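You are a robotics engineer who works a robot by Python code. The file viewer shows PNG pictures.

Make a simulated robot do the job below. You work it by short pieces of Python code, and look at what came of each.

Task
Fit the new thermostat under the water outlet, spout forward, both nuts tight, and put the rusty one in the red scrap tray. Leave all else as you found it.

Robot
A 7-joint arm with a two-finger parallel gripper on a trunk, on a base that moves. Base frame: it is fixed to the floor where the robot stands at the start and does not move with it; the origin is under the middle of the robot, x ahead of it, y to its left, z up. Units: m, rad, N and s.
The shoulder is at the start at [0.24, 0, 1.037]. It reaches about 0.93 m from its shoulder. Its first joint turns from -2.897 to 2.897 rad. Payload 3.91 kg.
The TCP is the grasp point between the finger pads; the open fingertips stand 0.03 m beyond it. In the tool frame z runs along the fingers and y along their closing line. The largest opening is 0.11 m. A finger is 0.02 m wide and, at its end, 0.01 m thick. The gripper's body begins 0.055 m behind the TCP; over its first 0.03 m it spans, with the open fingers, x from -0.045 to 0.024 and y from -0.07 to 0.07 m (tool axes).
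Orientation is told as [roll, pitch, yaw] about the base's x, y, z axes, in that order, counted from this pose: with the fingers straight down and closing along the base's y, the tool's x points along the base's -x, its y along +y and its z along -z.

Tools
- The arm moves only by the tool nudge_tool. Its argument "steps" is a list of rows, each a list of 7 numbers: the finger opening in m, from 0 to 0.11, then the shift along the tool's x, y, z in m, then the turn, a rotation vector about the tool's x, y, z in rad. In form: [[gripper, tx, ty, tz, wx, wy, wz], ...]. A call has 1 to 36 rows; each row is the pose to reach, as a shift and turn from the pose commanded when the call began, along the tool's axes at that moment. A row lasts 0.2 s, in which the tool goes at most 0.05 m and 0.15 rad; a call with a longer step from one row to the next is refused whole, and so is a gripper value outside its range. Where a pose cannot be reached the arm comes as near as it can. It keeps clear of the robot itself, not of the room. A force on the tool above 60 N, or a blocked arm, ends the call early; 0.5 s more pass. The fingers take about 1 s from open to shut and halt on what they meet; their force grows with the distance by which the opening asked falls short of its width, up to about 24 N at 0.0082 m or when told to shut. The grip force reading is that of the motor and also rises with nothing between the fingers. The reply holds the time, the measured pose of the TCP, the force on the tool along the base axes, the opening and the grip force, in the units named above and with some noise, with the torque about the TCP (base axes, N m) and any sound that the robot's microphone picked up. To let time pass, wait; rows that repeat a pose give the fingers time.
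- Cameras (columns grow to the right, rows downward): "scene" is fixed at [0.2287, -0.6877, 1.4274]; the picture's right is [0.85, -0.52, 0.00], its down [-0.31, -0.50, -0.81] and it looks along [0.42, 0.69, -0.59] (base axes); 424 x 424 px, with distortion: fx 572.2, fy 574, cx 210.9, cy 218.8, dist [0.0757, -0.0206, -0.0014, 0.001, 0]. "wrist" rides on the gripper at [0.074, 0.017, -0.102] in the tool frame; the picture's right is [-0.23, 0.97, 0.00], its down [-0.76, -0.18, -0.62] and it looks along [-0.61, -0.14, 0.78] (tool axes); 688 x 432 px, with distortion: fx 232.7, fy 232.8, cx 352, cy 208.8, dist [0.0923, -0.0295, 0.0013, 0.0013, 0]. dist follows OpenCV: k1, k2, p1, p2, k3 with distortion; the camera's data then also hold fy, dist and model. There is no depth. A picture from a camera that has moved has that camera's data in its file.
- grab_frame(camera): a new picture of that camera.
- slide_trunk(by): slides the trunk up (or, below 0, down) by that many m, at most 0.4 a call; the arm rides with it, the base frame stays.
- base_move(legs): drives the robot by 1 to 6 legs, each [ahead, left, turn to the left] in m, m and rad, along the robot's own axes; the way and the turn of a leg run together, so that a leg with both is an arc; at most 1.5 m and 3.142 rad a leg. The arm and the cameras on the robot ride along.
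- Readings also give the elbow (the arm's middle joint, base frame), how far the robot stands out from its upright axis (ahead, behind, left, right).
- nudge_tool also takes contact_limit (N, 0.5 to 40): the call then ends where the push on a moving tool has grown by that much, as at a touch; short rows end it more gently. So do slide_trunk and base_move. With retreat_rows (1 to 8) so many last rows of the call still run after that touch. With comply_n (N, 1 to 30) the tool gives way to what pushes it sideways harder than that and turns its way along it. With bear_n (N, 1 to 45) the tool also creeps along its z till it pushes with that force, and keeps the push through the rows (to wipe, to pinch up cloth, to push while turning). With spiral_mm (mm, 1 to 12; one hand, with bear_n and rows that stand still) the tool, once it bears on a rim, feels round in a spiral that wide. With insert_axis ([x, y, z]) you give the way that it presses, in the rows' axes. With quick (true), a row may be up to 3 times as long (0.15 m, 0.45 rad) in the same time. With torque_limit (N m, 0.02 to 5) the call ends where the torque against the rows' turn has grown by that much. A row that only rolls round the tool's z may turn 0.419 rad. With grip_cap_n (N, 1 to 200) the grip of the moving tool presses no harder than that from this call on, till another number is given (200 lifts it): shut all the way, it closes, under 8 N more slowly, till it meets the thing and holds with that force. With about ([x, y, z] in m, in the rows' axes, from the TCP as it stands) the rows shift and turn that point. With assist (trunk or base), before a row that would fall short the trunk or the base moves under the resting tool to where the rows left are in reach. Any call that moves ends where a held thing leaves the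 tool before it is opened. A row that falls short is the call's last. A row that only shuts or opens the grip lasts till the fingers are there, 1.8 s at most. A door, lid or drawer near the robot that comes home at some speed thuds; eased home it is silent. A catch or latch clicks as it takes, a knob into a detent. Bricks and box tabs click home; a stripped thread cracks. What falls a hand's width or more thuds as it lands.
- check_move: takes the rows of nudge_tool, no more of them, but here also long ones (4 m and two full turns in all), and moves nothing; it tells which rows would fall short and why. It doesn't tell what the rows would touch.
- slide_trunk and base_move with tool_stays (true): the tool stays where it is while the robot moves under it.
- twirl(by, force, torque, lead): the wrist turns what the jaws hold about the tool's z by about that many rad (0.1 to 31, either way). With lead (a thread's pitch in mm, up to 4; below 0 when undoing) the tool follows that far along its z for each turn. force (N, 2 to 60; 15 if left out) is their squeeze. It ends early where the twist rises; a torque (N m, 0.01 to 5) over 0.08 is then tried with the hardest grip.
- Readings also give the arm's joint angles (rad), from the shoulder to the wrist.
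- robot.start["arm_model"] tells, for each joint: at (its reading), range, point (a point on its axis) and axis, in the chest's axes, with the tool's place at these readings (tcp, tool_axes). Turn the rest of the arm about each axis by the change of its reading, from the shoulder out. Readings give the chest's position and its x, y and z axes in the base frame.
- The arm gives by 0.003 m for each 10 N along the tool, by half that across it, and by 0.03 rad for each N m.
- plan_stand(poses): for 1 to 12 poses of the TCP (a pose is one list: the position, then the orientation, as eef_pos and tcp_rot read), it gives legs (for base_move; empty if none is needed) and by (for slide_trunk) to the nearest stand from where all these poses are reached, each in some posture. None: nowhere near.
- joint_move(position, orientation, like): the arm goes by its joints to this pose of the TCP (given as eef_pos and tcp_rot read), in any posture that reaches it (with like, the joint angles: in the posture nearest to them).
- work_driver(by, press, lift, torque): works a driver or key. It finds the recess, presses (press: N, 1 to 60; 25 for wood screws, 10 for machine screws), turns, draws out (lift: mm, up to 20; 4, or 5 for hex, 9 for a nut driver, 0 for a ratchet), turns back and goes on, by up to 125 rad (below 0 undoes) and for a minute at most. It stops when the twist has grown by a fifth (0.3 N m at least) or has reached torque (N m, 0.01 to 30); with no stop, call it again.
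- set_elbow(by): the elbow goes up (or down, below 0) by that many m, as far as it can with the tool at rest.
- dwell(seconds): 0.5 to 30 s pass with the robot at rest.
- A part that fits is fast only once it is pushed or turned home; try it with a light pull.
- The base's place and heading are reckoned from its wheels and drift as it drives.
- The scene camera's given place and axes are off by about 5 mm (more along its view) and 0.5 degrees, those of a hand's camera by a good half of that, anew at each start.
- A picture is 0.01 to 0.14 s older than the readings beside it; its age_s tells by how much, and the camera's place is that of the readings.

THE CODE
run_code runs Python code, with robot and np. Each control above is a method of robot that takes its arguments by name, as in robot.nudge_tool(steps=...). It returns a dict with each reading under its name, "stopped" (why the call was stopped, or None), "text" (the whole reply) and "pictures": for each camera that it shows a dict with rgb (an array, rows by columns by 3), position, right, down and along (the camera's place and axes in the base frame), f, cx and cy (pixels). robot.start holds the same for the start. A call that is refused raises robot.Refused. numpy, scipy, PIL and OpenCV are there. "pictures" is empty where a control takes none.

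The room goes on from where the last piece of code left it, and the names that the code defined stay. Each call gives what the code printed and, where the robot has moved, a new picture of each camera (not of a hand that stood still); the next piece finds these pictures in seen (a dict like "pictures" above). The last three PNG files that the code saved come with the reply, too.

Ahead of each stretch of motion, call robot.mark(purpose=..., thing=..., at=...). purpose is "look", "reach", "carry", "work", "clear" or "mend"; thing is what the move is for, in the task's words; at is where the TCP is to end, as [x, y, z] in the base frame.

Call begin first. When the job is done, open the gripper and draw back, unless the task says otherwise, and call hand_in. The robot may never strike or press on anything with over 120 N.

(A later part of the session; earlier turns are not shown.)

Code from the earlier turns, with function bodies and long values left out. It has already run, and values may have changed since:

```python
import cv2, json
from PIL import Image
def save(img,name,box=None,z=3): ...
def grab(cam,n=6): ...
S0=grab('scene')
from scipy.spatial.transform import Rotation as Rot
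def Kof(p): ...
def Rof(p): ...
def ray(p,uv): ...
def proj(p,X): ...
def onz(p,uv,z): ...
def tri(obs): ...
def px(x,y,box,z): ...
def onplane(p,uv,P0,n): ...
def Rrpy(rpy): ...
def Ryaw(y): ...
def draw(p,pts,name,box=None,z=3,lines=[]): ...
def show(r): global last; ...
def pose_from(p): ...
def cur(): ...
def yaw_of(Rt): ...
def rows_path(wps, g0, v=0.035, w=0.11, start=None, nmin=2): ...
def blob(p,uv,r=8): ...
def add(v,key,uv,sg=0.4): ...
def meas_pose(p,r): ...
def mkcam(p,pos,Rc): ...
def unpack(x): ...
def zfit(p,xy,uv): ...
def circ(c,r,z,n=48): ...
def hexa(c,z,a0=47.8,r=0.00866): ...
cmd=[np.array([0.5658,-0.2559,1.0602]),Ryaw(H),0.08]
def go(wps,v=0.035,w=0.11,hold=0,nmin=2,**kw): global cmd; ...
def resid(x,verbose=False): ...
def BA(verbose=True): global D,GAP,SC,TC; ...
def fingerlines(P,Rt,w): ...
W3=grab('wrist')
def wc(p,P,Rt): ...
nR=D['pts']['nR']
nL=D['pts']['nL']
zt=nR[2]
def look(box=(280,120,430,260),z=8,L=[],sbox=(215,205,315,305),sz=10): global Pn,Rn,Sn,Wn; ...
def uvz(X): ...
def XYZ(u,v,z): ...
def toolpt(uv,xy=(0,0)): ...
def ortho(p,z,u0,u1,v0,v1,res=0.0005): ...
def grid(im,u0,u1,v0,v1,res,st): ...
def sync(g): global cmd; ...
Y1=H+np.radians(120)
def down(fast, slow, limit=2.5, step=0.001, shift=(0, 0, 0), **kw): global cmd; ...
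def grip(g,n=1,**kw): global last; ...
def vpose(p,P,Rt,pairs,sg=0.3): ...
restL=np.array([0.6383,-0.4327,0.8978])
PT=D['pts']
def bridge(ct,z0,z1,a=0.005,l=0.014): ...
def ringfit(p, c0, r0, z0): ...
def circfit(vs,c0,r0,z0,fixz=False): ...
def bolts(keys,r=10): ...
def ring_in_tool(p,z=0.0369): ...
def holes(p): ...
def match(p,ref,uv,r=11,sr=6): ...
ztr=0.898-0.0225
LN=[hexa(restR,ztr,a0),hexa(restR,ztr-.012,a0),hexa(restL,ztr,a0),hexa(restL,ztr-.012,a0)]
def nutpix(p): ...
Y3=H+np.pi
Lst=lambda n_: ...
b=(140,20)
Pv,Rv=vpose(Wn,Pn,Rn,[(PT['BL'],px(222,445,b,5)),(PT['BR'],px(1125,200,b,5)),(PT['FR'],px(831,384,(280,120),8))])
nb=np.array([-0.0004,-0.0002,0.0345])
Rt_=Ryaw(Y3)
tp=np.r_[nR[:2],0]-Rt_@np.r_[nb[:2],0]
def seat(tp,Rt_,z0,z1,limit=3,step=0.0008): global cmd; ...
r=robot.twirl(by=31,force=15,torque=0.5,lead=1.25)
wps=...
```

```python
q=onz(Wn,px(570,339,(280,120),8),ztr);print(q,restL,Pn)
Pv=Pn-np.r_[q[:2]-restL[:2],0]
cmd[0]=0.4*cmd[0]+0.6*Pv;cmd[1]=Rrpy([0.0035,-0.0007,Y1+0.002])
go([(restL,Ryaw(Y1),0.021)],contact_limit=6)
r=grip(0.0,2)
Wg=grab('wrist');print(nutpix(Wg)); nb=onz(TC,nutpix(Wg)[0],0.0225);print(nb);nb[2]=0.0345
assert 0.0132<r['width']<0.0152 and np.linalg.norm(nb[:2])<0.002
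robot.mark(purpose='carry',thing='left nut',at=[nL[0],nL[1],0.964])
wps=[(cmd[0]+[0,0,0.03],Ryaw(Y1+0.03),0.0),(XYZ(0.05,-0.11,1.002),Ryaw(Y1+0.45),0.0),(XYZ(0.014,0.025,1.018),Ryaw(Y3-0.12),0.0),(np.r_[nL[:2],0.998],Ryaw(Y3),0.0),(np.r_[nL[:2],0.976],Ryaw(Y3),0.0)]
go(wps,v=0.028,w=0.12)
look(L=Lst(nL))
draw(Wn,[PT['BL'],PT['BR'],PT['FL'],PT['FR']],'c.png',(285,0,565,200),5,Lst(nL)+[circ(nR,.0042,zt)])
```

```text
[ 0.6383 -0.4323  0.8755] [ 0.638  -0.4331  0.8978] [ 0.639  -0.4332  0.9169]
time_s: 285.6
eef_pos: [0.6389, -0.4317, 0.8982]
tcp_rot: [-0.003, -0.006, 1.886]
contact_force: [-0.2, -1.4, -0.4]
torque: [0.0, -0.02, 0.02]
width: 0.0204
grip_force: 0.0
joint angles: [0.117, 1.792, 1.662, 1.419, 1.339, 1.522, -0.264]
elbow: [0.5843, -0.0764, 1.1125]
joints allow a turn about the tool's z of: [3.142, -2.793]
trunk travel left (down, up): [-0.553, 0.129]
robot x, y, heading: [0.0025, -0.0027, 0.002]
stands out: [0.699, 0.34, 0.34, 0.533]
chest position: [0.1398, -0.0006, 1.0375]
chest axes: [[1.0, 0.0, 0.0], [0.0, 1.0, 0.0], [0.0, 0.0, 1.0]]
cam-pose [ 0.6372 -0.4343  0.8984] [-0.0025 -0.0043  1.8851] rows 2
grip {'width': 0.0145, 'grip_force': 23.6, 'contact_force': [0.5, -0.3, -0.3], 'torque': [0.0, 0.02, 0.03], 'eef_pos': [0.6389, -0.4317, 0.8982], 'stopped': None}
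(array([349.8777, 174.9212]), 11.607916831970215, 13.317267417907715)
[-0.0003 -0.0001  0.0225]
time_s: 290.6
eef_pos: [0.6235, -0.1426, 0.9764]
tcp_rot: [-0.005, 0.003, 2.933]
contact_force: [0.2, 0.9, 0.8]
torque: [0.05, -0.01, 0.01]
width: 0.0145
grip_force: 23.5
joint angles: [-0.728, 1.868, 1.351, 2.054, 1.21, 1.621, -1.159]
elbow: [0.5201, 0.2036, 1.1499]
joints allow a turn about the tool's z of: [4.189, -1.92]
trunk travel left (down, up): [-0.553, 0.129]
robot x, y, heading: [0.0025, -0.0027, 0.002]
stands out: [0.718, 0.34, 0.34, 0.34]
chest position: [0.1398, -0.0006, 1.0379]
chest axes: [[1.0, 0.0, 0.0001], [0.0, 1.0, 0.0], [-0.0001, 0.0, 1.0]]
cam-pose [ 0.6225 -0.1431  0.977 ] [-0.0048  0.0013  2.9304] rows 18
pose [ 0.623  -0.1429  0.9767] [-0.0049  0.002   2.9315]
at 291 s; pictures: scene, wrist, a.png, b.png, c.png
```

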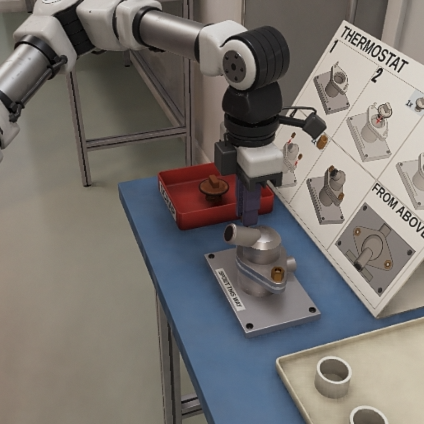

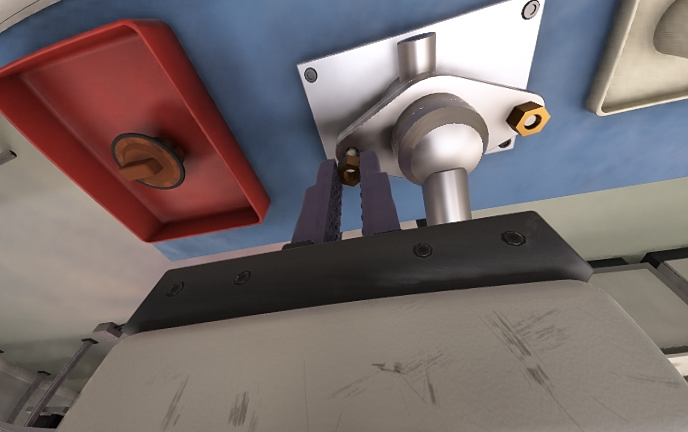

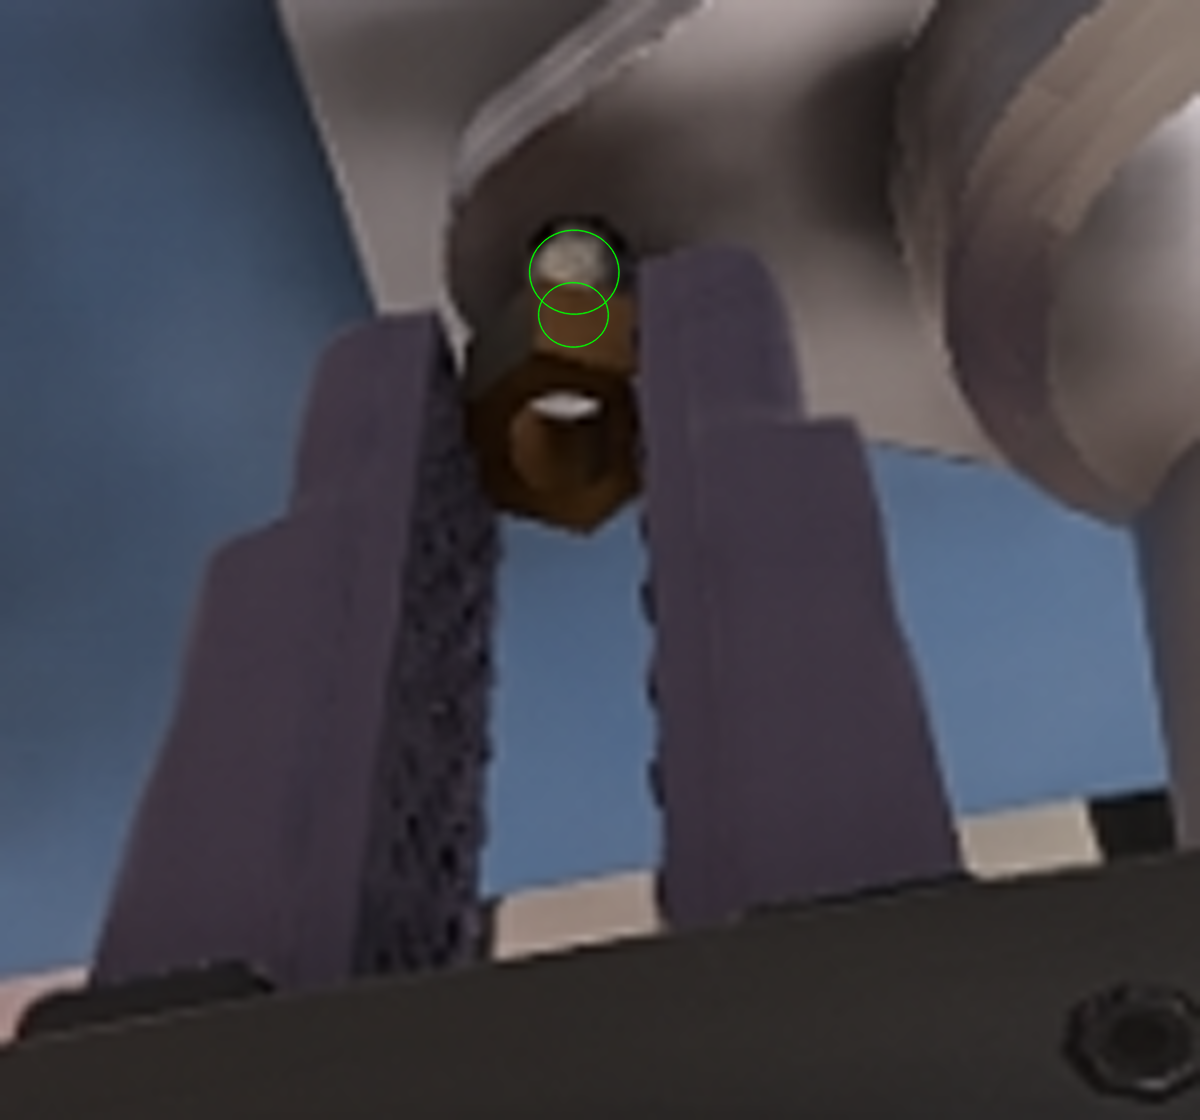

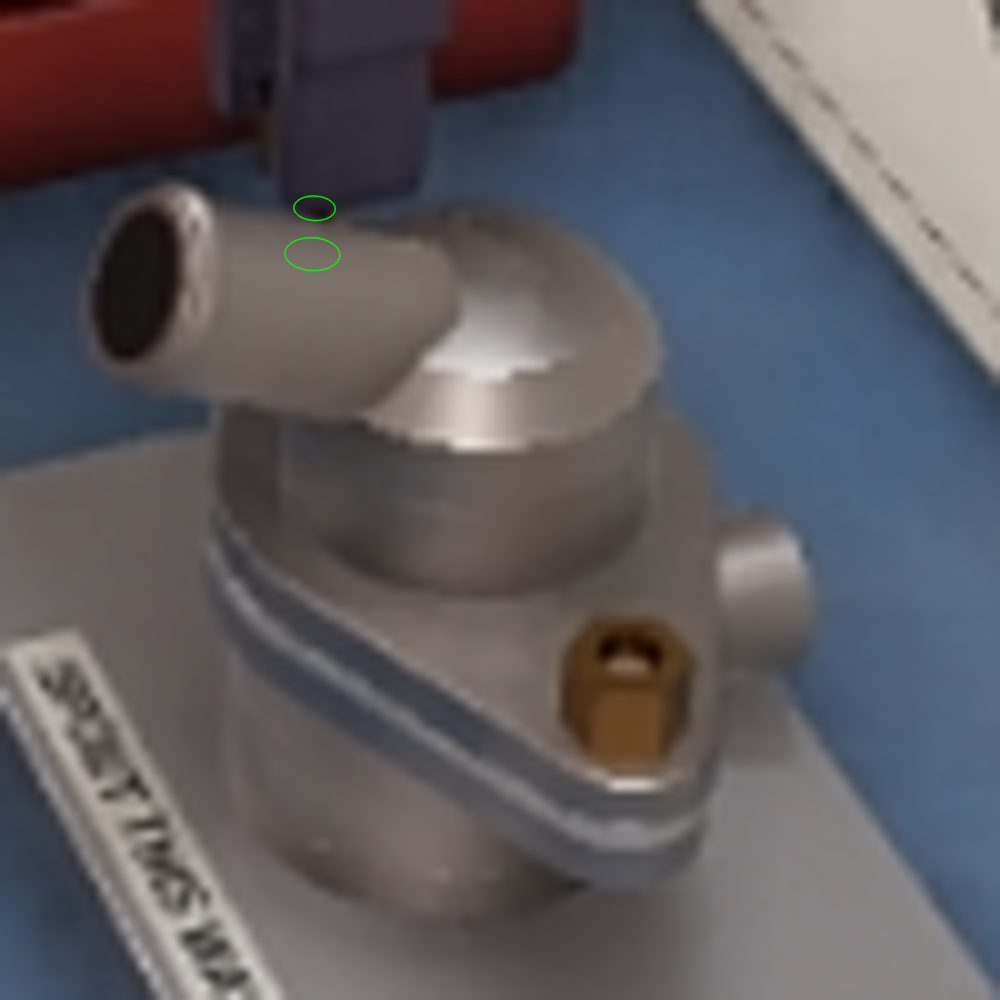

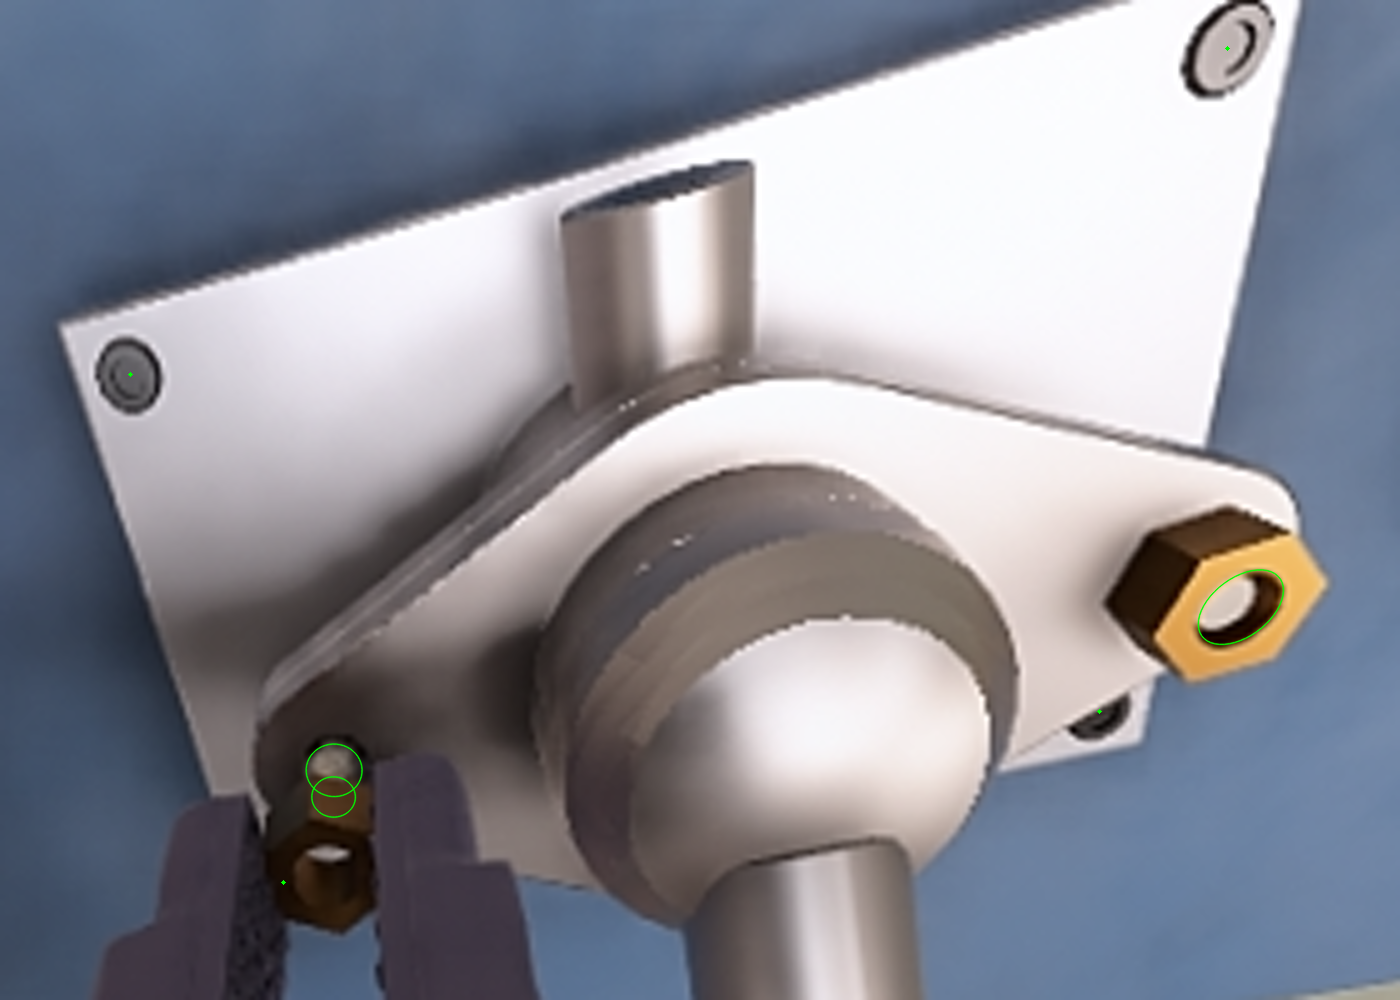

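```python
b=(285,0)
Pv,Rv=vpose(Wn,Pn,Rn,[(PT['BL'],px(129,375,b,5)),(PT['BR'],px(1228,49,b,5)),(nR,px(1241,608,b,5))])
WLh=wc(Wn,Pv,Rv)
Q=np.array([onz(WLh,px(*u,b,5),zt) for u in [(1289,533),(1328,583),(1275,660),(1190,684),(1154,636),(1199,560)]]);m_=Q.mean(0)
print('right nut corner angles',np.degrees(np.arctan2((Q-m_)[:,1],(Q-m_)[:,0]))%60)
print('nut bottom - stud',Pv+Rv@nb-nL,yaw_of(Rv))
cmd[0]=0.3*cmd[0]+0.7*Pv;cmd[1]=Rrpy([-0.003,0.002,2.931])
Rt_=Ryaw(Y3);tp=np.r_[nL[:2],0]-Rt_@np.r_[nb[:2]*0.5,0]
seat(tp,Rt_,0.9725,0.9605)
look(L=Lst(nL))
```

```text
vpose [ 0.6231 -0.1429  0.9765] res [ 0.1   0.01 -0.04 -0.12 -0.03  0.08]
right nut corner angles [25.8685 24.0533 24.3964 25.3559 22.9876 25.0127]
nut bottom - stud [-0.001   0.0012  0.0033] [-0.0048  0.0021  2.9316]
time_s: 293.4
eef_pos: [0.6234, -0.143, 0.9644]
tcp_rot: [0.004, -0.002, 2.932]
contact_force: [-0.9, 0.4, -0.6]
torque: [0.01, 0.03, 0.02]
width: 0.0145
grip_force: 23.6
joint angles: [-0.726, 1.852, 1.374, 2.061, 1.227, 1.604, -1.159]
elbow: [0.5208, 0.2047, 1.1453]
joints allow a turn about the tool's z of: [4.189, -1.92]
trunk travel left (down, up): [-0.553, 0.129]
robot x, y, heading: [0.0025, -0.0027, 0.002]
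stands out: [0.72, 0.34, 0.34, 0.34]
chest position: [0.1397, -0.0006, 1.0379]
chest axes: [[1.0, 0.0, 0.0001], [0.0, 1.0, 0.0], [-0.0001, 0.0, 1.0]]
stopped in row 12: the force on the tool changed by as much as was asked; the commanded pose now lies on the row's line, as far along as the tool got
pose [ 0.6238 -0.1432  0.9653] [ 0.0039 -0.0036  2.9314]
at 293 s; pictures: scene, wrist, a.png, b.png
```

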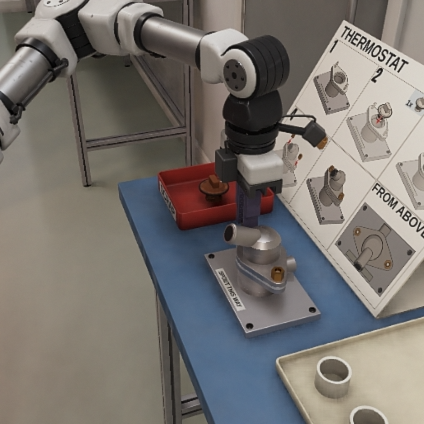

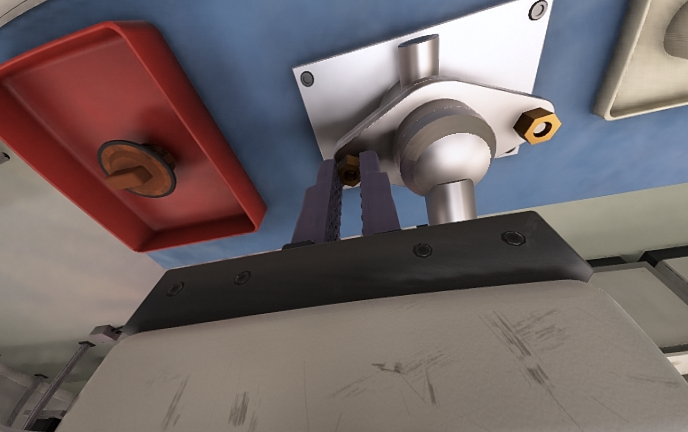

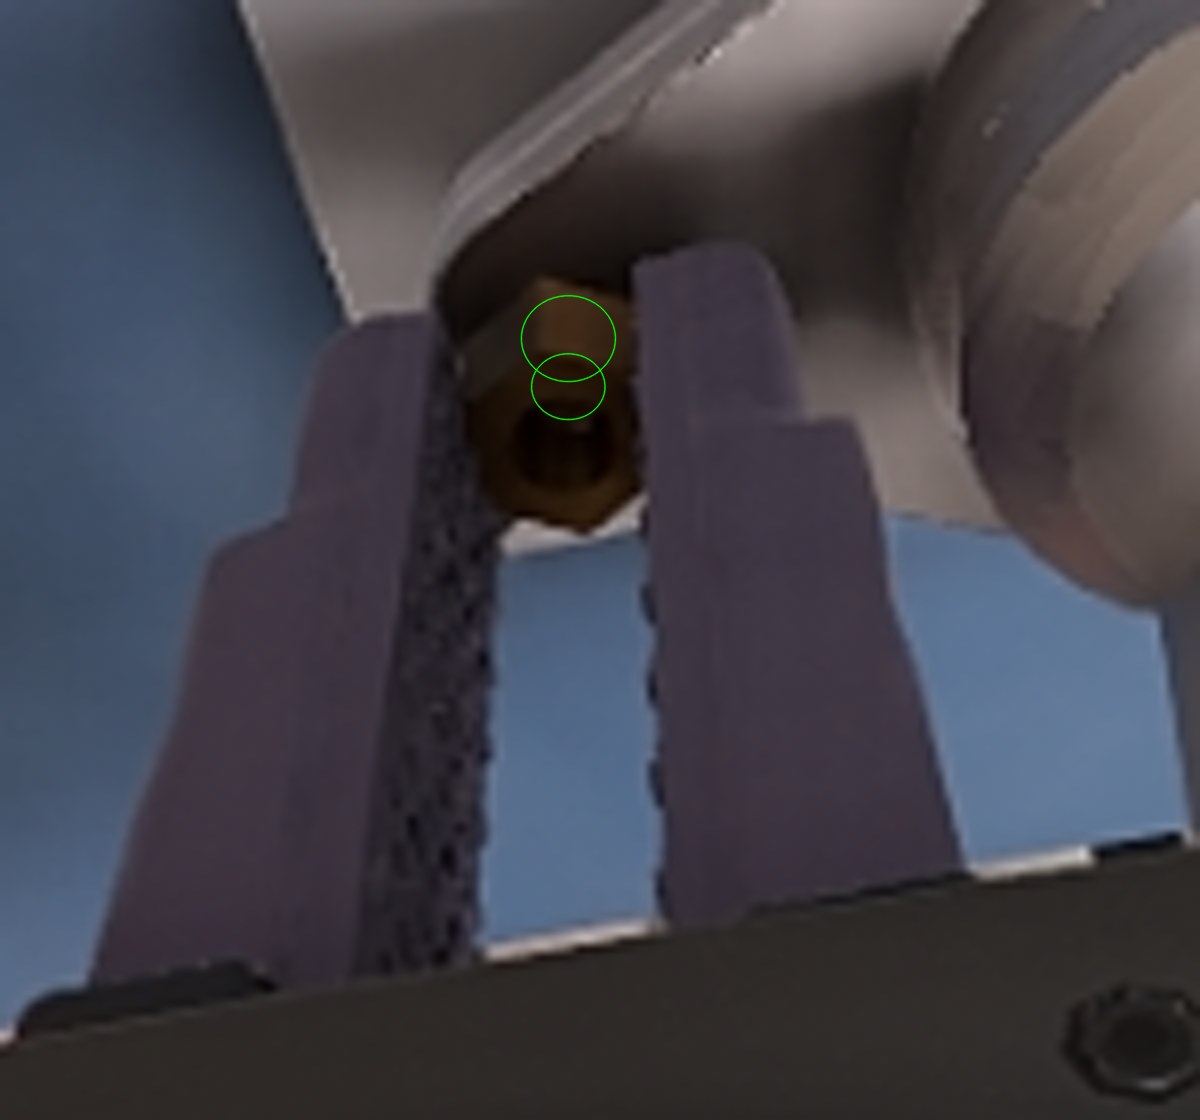

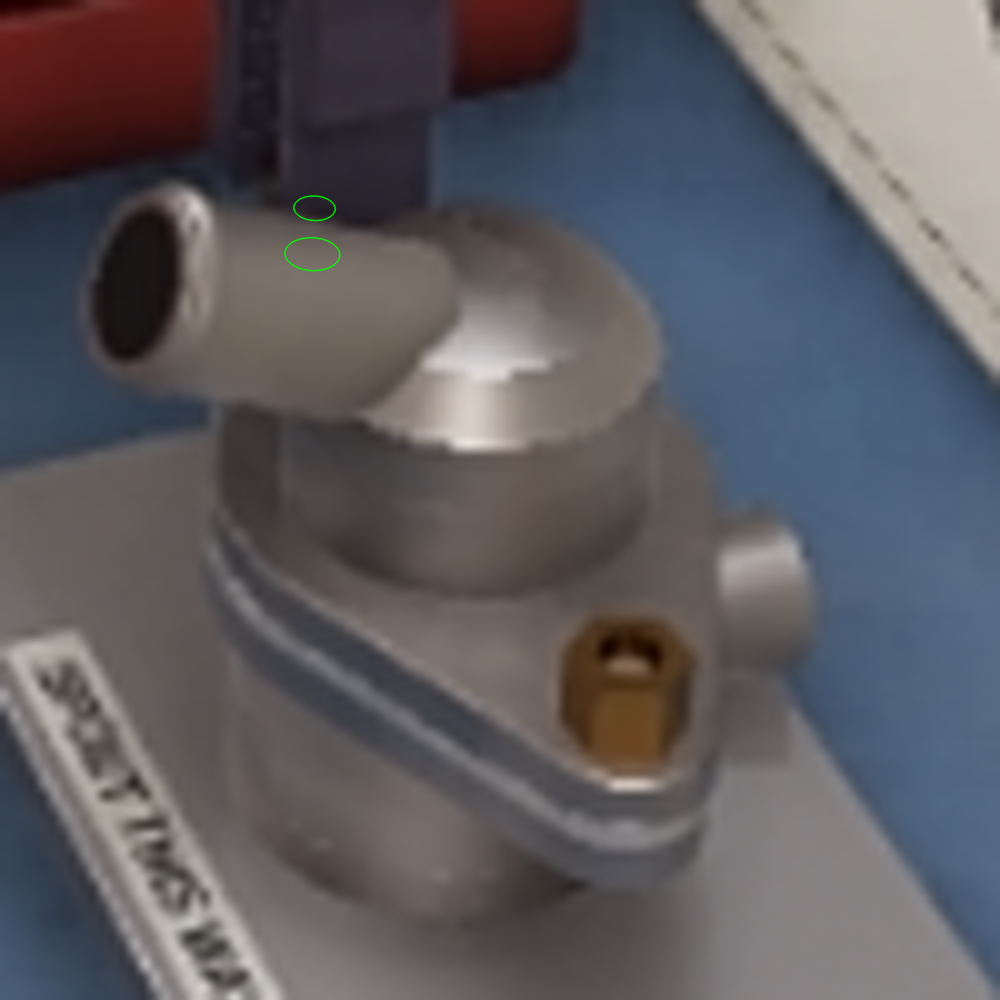

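```python
robot.mark(purpose='work',thing='left nut',at=[nL[0],nL[1],0.960])
r=robot.twirl(by=31,force=15,torque=0.5,lead=1.25); show(r)
look(L=[circ(nL,.0042,zt),circ(nL,.00866,zt)])
```

```text
time_s: 357.3
eef_pos: [0.6234, -0.1448, 0.9586]
tcp_rot: [-0.002, 0.016, 2.044]
contact_force: [-0.3, -0.9, -0.3]
mean force: [-0.04, 0.02, -0.15]
torque: [-0.03, 0.0, -0.01]
width: 0.0239
grip_force: 0.0
joint angles: [-0.75, 1.936, 1.429, 2.077, 1.19, 1.499, -0.244]
elbow: [0.5103, 0.201, 1.1718]
trunk travel left (down, up): [-0.553, 0.129]
robot x, y, heading: [0.0025, -0.0027, 0.002]
stands out: [0.684, 0.34, 0.34, 0.34]
chest position: [0.1398, -0.0006, 1.0379]
chest axes: [[1.0, 0.0, 0.0], [0.0, 1.0, 0.0], [0.0, 0.0, 1.0]]
fingers rolled: 25.831
strokes: 11
stopped: it turns too hard, or the strokes slip, at about 0.15 N m
pose [ 0.6239 -0.1441  0.9585] [-0.0018  0.0156  2.0444]
at 357 s; pictures: scene, wrist, a.png, b.png
```

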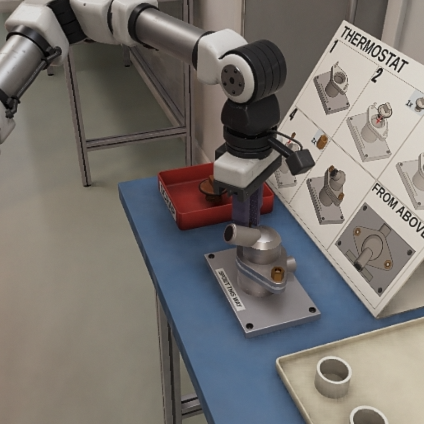

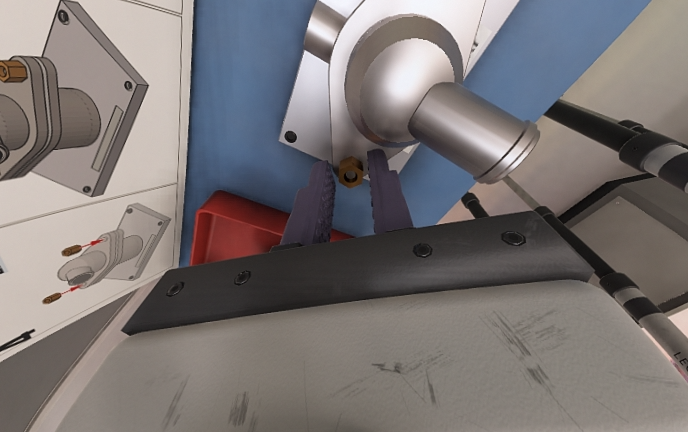

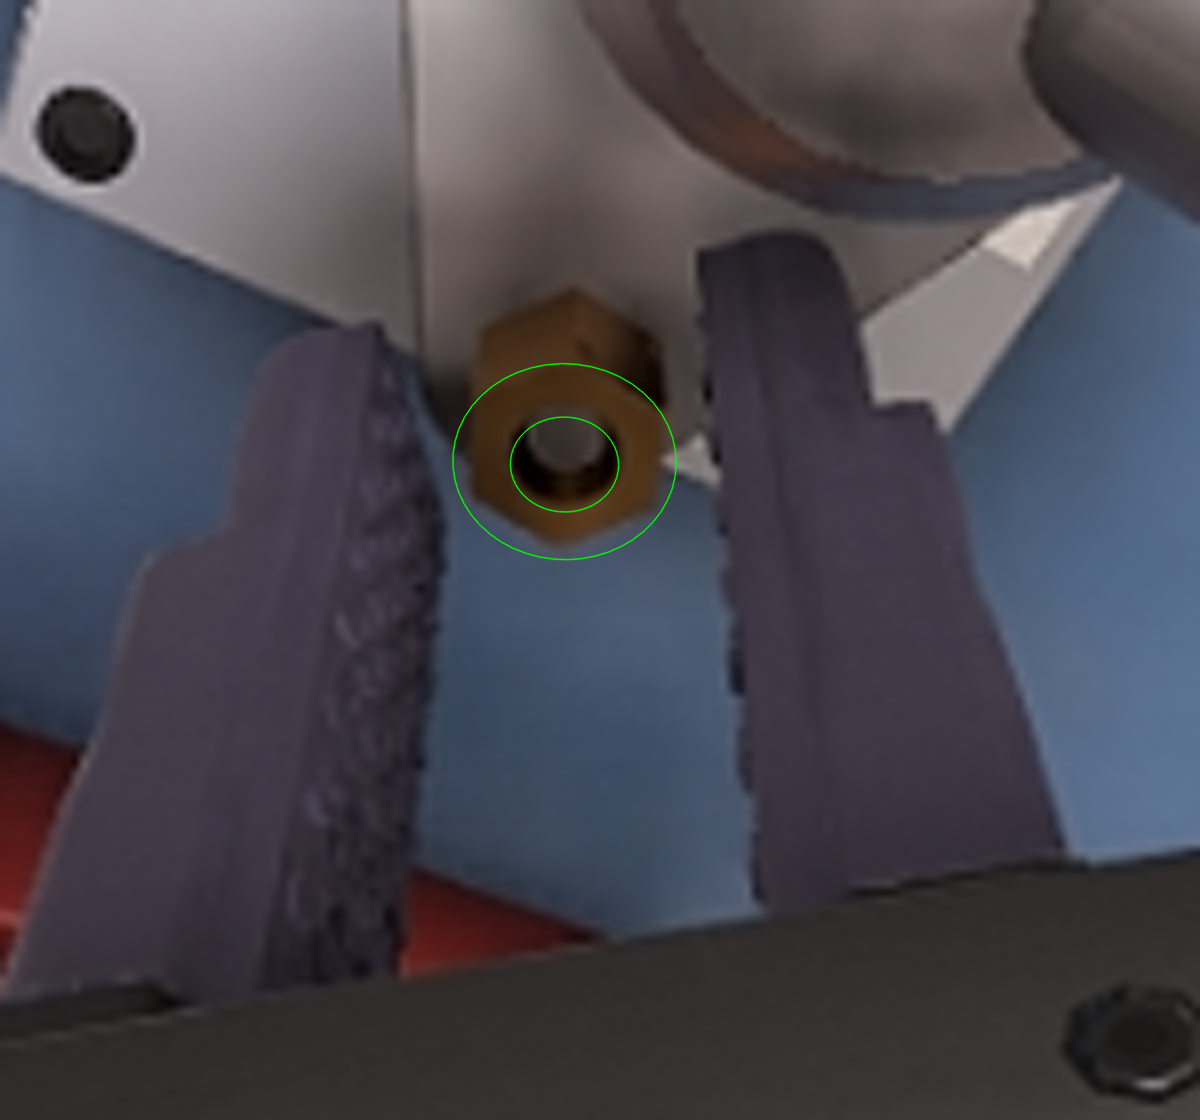

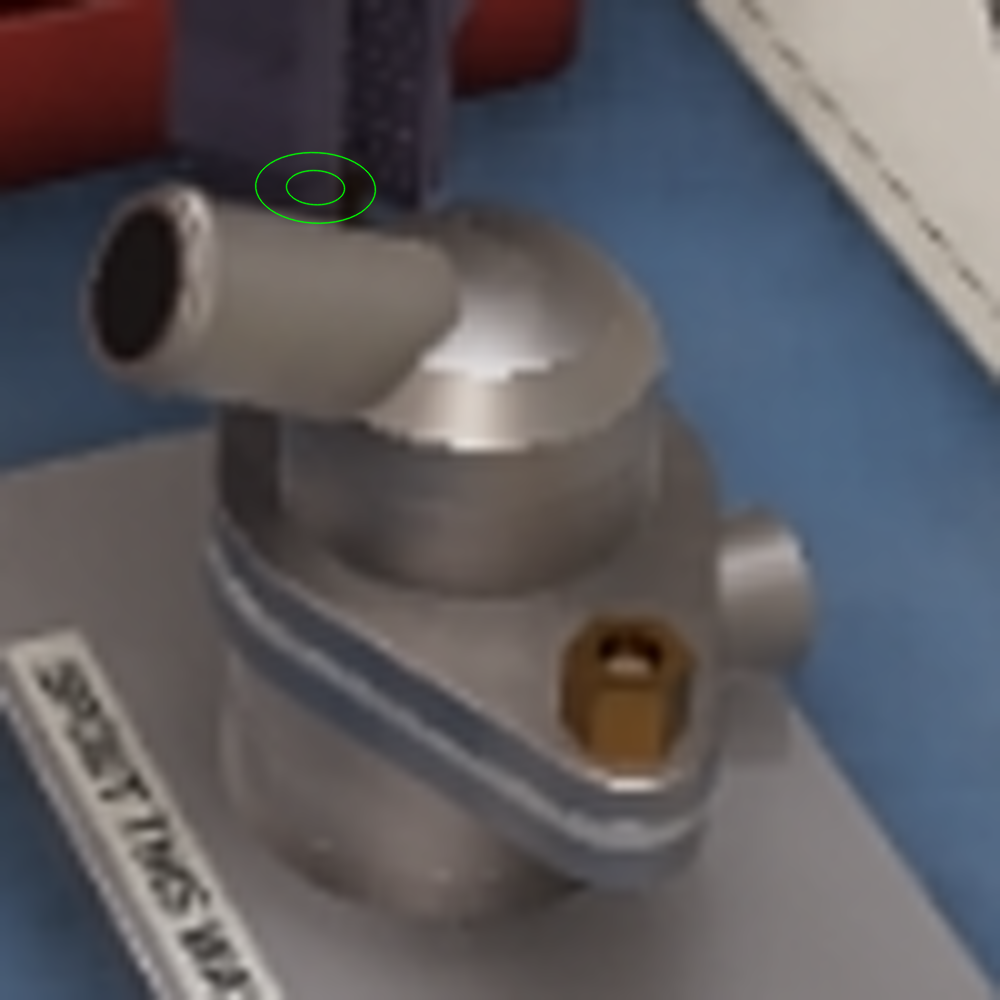

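```python
b=(280,120)
Pv,Rv=vpose(Wn,Pn,Rn,[(PT['BL'],px(86,135,b,8)),(np.r_[nL[:2],0.9353],px(565,435,b,8))])
Wv=wc(Wn,Pv,Rv)
print('top',zfit(Wv,nL,px(564,455,b,8))-nL)
def hexang(p,uvs):
    Q=np.array([onz(p,u,zt) for u in uvs]);m_=Q.mean(0);a=np.arctan2((Q-m_)[:,1],(Q-m_)[:,0])
    print(np.degrees(a)%60); return np.degrees(np.angle(np.exp(6j*a).mean())/6)%60
aL=hexang(Wv,[px(*u,b,8) for u in[(572,360),(662,412),(656,506),(561,548),(469,494),(474,400)]]);print(aL,np.degrees(yaw_of(Rv)[2])%60)
im=Wn['rgb'].astype(float);save(np.clip(255*(im/255)**0.6*1.2,0,255).astype(np.uint8),'a.png',(325,145,375,195),18)
im=W3['rgb'].astype(float);save(np.clip(255*(im/255)**0.6*1.2,0,255).astype(np.uint8),'b.png',(325,145,375,195),18)
```

```text
vpose [ 0.6239 -0.1436  0.9589] res [-0.14  0.1   0.1  -0.  ]
top [ 0.0001  0.     -0.0002]
[40.1674 40.7855 41.1652 40.9726 38.4879 39.5274]
40.18539881687312 57.13954983990479
at 357 s; pictures: a.png, b.png
```

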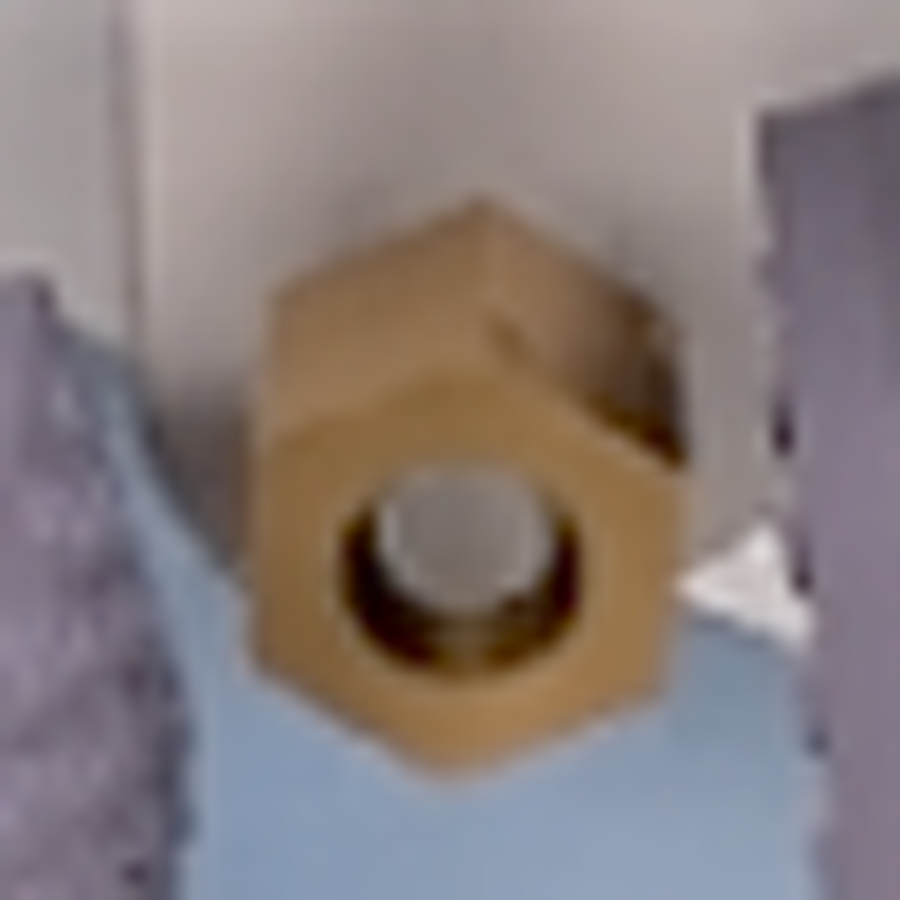

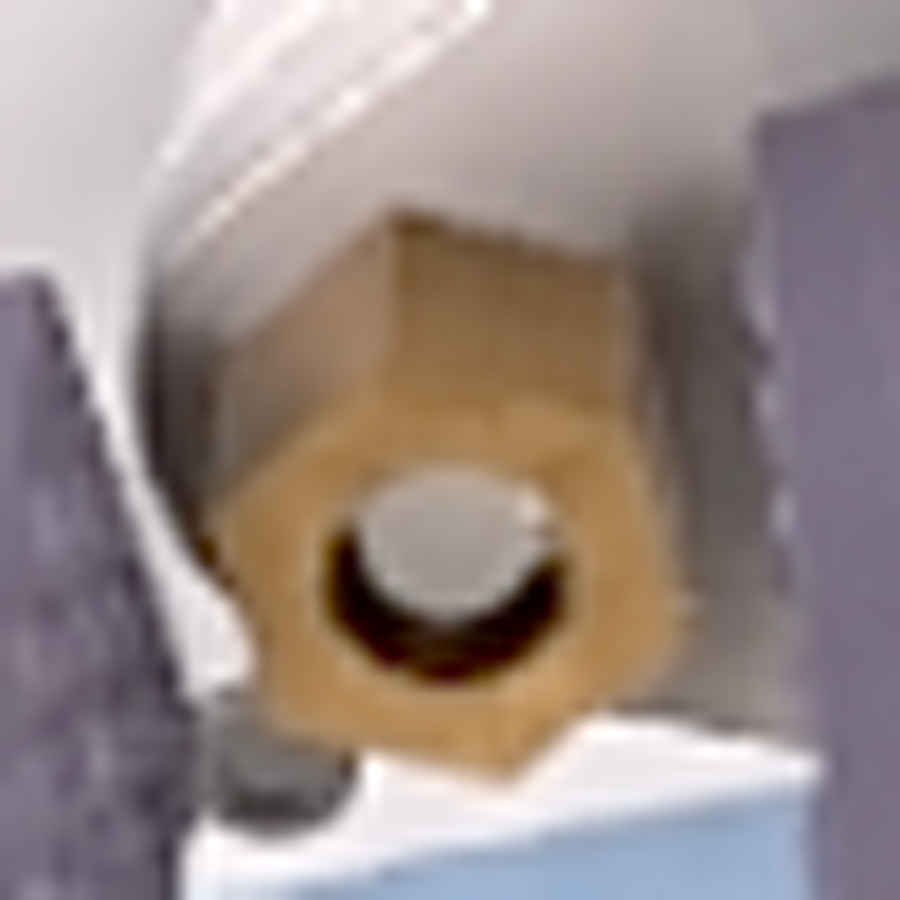

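```python
cmd=[Pv,Rv,0.024]
Y4=np.radians(aL+60)
Rq=Rrpy([-0.001,0.005,Y4])
go([(np.r_[nL[:2],0.9587],Rq,0.019)],w=0.12)
grip(0.0,2)
rows=[[0.0,0,0,0,0,0,float(a)] for a in np.arange(1,21)*0.03]
r=robot.nudge_tool(steps=rows,torque_limit=0.27); show(r)
look(L=[])
im=Wn['rgb'].astype(float);save(np.clip(255*(im/255)**0.6*1.2,0,255).astype(np.uint8),'c.png',(325,145,375,195),18)
```

```text
time_s: 358.7
eef_pos: [0.6236, -0.1448, 0.9588]
tcp_rot: [-0.003, 0.003, 1.748]
contact_force: [-1.3, 0.6, -1.1]
torque: [-0.01, 0.04, -0.02]
width: 0.0211
grip_force: 0.1
joint angles: [-0.731, 1.871, 1.396, 2.072, 1.227, 1.569, 0.026]
elbow: [0.517, 0.2046, 1.1488]
joints allow a turn about the tool's z of: [2.967, -3.142]
trunk travel left (down, up): [-0.553, 0.129]
robot x, y, heading: [0.0025, -0.0027, 0.002]
stands out: [0.683, 0.34, 0.34, 0.34]
chest position: [0.1398, -0.0006, 1.0381]
chest axes: [[1.0, 0.0, 0.0], [0.0, 1.0, -0.0001], [0.0, 0.0001, 1.0]]
cam-pose [ 0.6238 -0.1441  0.9595] [-0.0021  0.0037  1.7491] rows 5
grip {'width': 0.0143, 'grip_force': 24.1, 'contact_force': [-0.8, 0.6, 0.8], 'torque': [-0.02, 0.09, -0.04], 'eef_pos': [0.6233, -0.1449, 0.9588], 'stopped': None}
time_s: 363.2
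eef_pos: [0.6234, -0.1448, 0.9588]
tcp_rot: [0.002, 0.006, 1.578]
contact_force: [0.5, 0.4, 0.2]
torque: [0.1, 0.11, -0.03]
width: 0.0143
grip_force: 24.0
joint angles: [-0.73, 1.848, 1.384, 2.068, 1.236, 1.59, 0.194]
elbow: [0.52, 0.204, 1.1405]
joints allow a turn about the tool's z of: [2.793, -3.316]
trunk travel left (down, up): [-0.553, 0.129]
robot x, y, heading: [0.0025, -0.0027, 0.002]
stands out: [0.68, 0.34, 0.34, 0.34]
chest position: [0.1398, -0.0006, 1.0381]
chest axes: [[1.0, 0.0, 0.0], [0.0, 1.0, 0.0], [0.0, 0.0, 1.0]]
stopped in row 7: the torque grew by the amount asked; the commanded pose is now the measured one
pose [ 0.6244 -0.1445  0.9594] [0.0011 0.0071 1.5774]
at 363 s; pictures: scene, wrist, a.png, b.png, c.png
```

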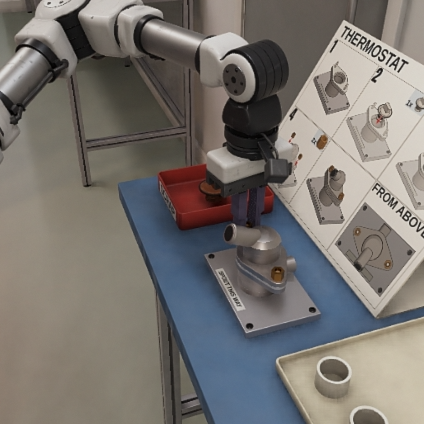

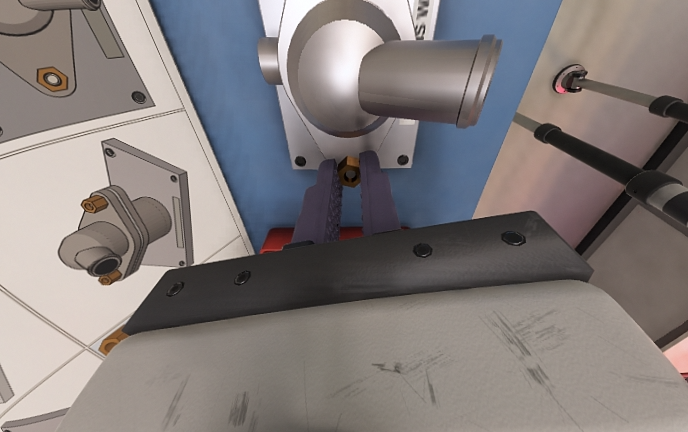

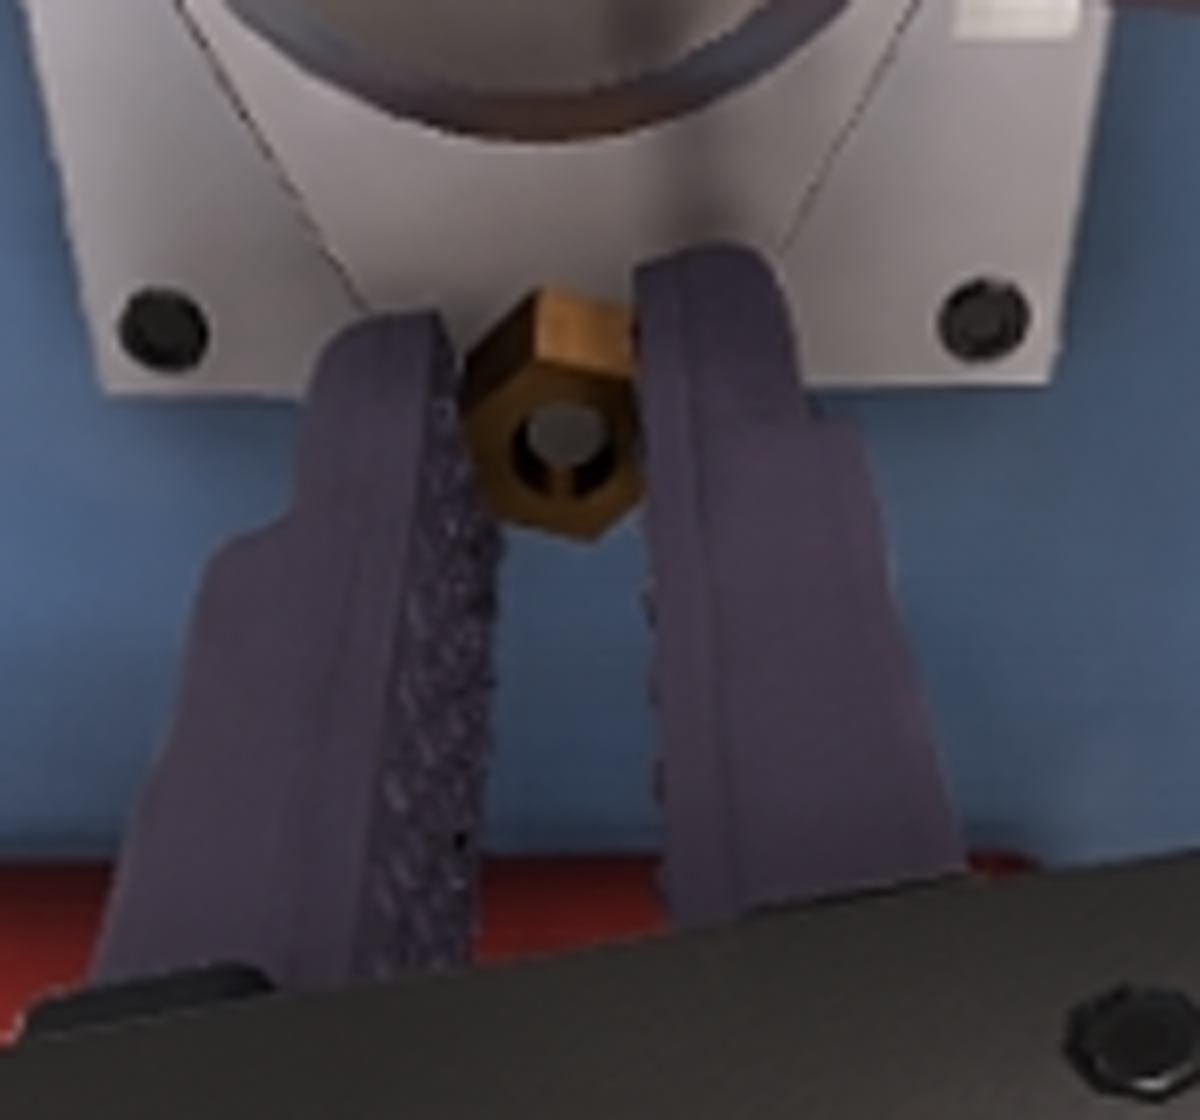

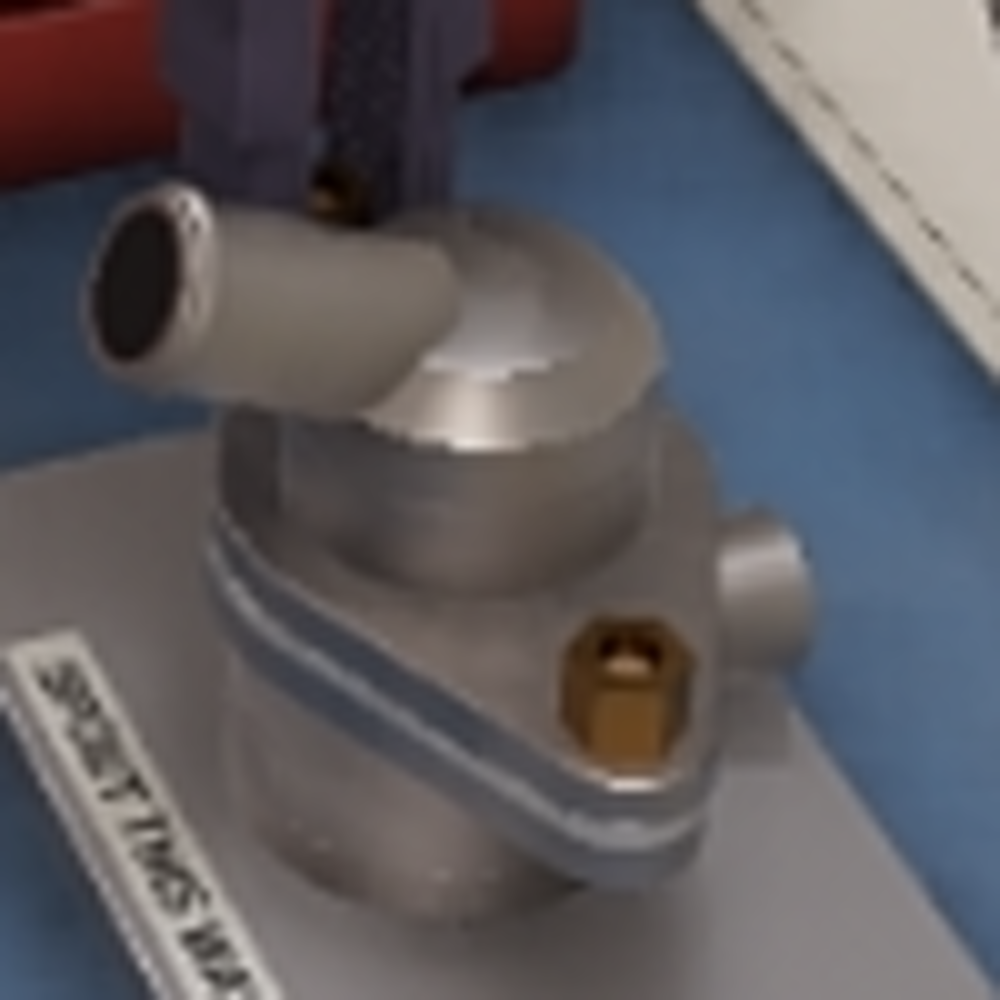

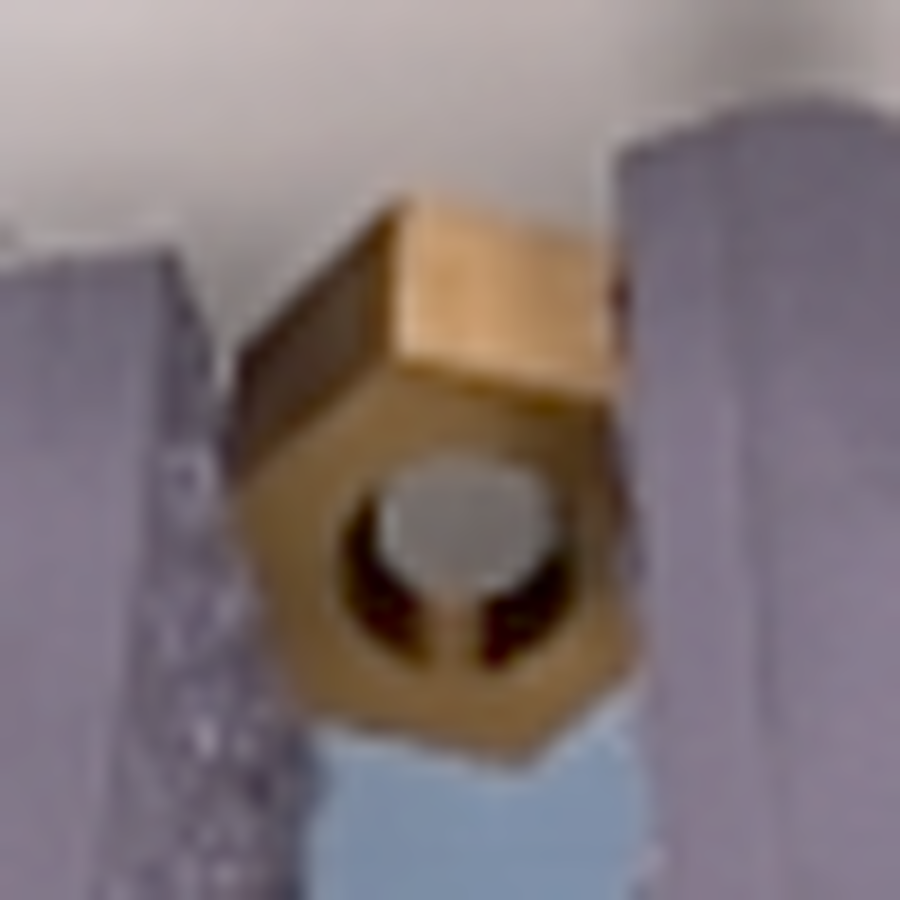

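```python
sync(0.0)
end=XYZ(-0.05,0.06,1.10)
robot.mark(purpose='clear',thing='left nut',at=list(end))
grip(0.024)
go([(cmd[0]+[0,0,0.04],cmd[1],0.024),(XYZ(-0.01,0.056,1.055),cmd[1],0.05),(end,cmd[1],0.09)],v=0.028)
look(box=(250,20,470,220),z=5,L=[],sbox=(110,10,424,424),sz=3)
print('nuts vs start',[match(Sn,S0,px(*q,(215,205),10),3,3) for q in[(630,653),(316,186)]])
for n,uv in[('board',(376,312)),('red tray',(270,200)),('cream tray',(280,362)),('ring',(366,410)),('spout',(229,234))]: print(n,match(Sn,S0,uv,7,4))
Image.fromarray(cv2.resize(np.hstack([S0['rgb'][205:305,215:315],Sn['rgb'][205:305,215:315]]),None,fx=7,fy=7,interpolation=cv2.INTER_CUBIC)).save('c.png')
```

```text
grip {'width': 0.0244, 'grip_force': 0.1, 'contact_force': [-0.6, 0.2, -0.7], 'torque': [-0.01, -0.03, 0.0], 'eef_pos': [0.6234, -0.1448, 0.9588], 'stopped': None}
time_s: 366.3
eef_pos: [0.576, -0.1261, 1.1008]
tcp_rot: [0.004, 0.006, 1.58]
contact_force: [0.2, 0.2, -0.3]
torque: [0.01, 0.02, 0.03]
width: 0.0902
grip_force: 0.0
joint angles: [-0.81, 2.007, 1.066, 2.004, 0.946, 1.787, 0.182]
elbow: [0.4824, 0.2102, 1.207]
joints allow a turn about the tool's z of: [2.967, -3.142]
trunk travel left (down, up): [-0.553, 0.129]
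robot x, y, heading: [0.0025, -0.0027, 0.002]
stands out: [0.637, 0.34, 0.34, 0.34]
chest position: [0.1399, -0.0006, 1.0381]
chest axes: [[1.0, 0.0, -0.0001], [0.0, 1.0, 0.0], [0.0001, 0.0, 1.0]]
cam-pose [ 0.5753 -0.1269  1.1013] [0.0045 0.0076 1.5792] rows 9
pose [ 0.5757 -0.1265  1.101 ] [0.0043 0.0069 1.5795]
nuts vs start [(array([ 0.125, -0.125]), 0.942), (array([0., 0.]), 0.977)]
board (array([0., 0.]), 0.999)
red tray (array([0., 0.]), 0.997)
cream tray (array([0., 0.]), 0.996)
ring (array([-0.25,  0.  ]), 0.998)
spout (array([0.625, 0.   ]), 0.989)
at 366 s; pictures: scene, wrist, a.png, b.png, c.png
```

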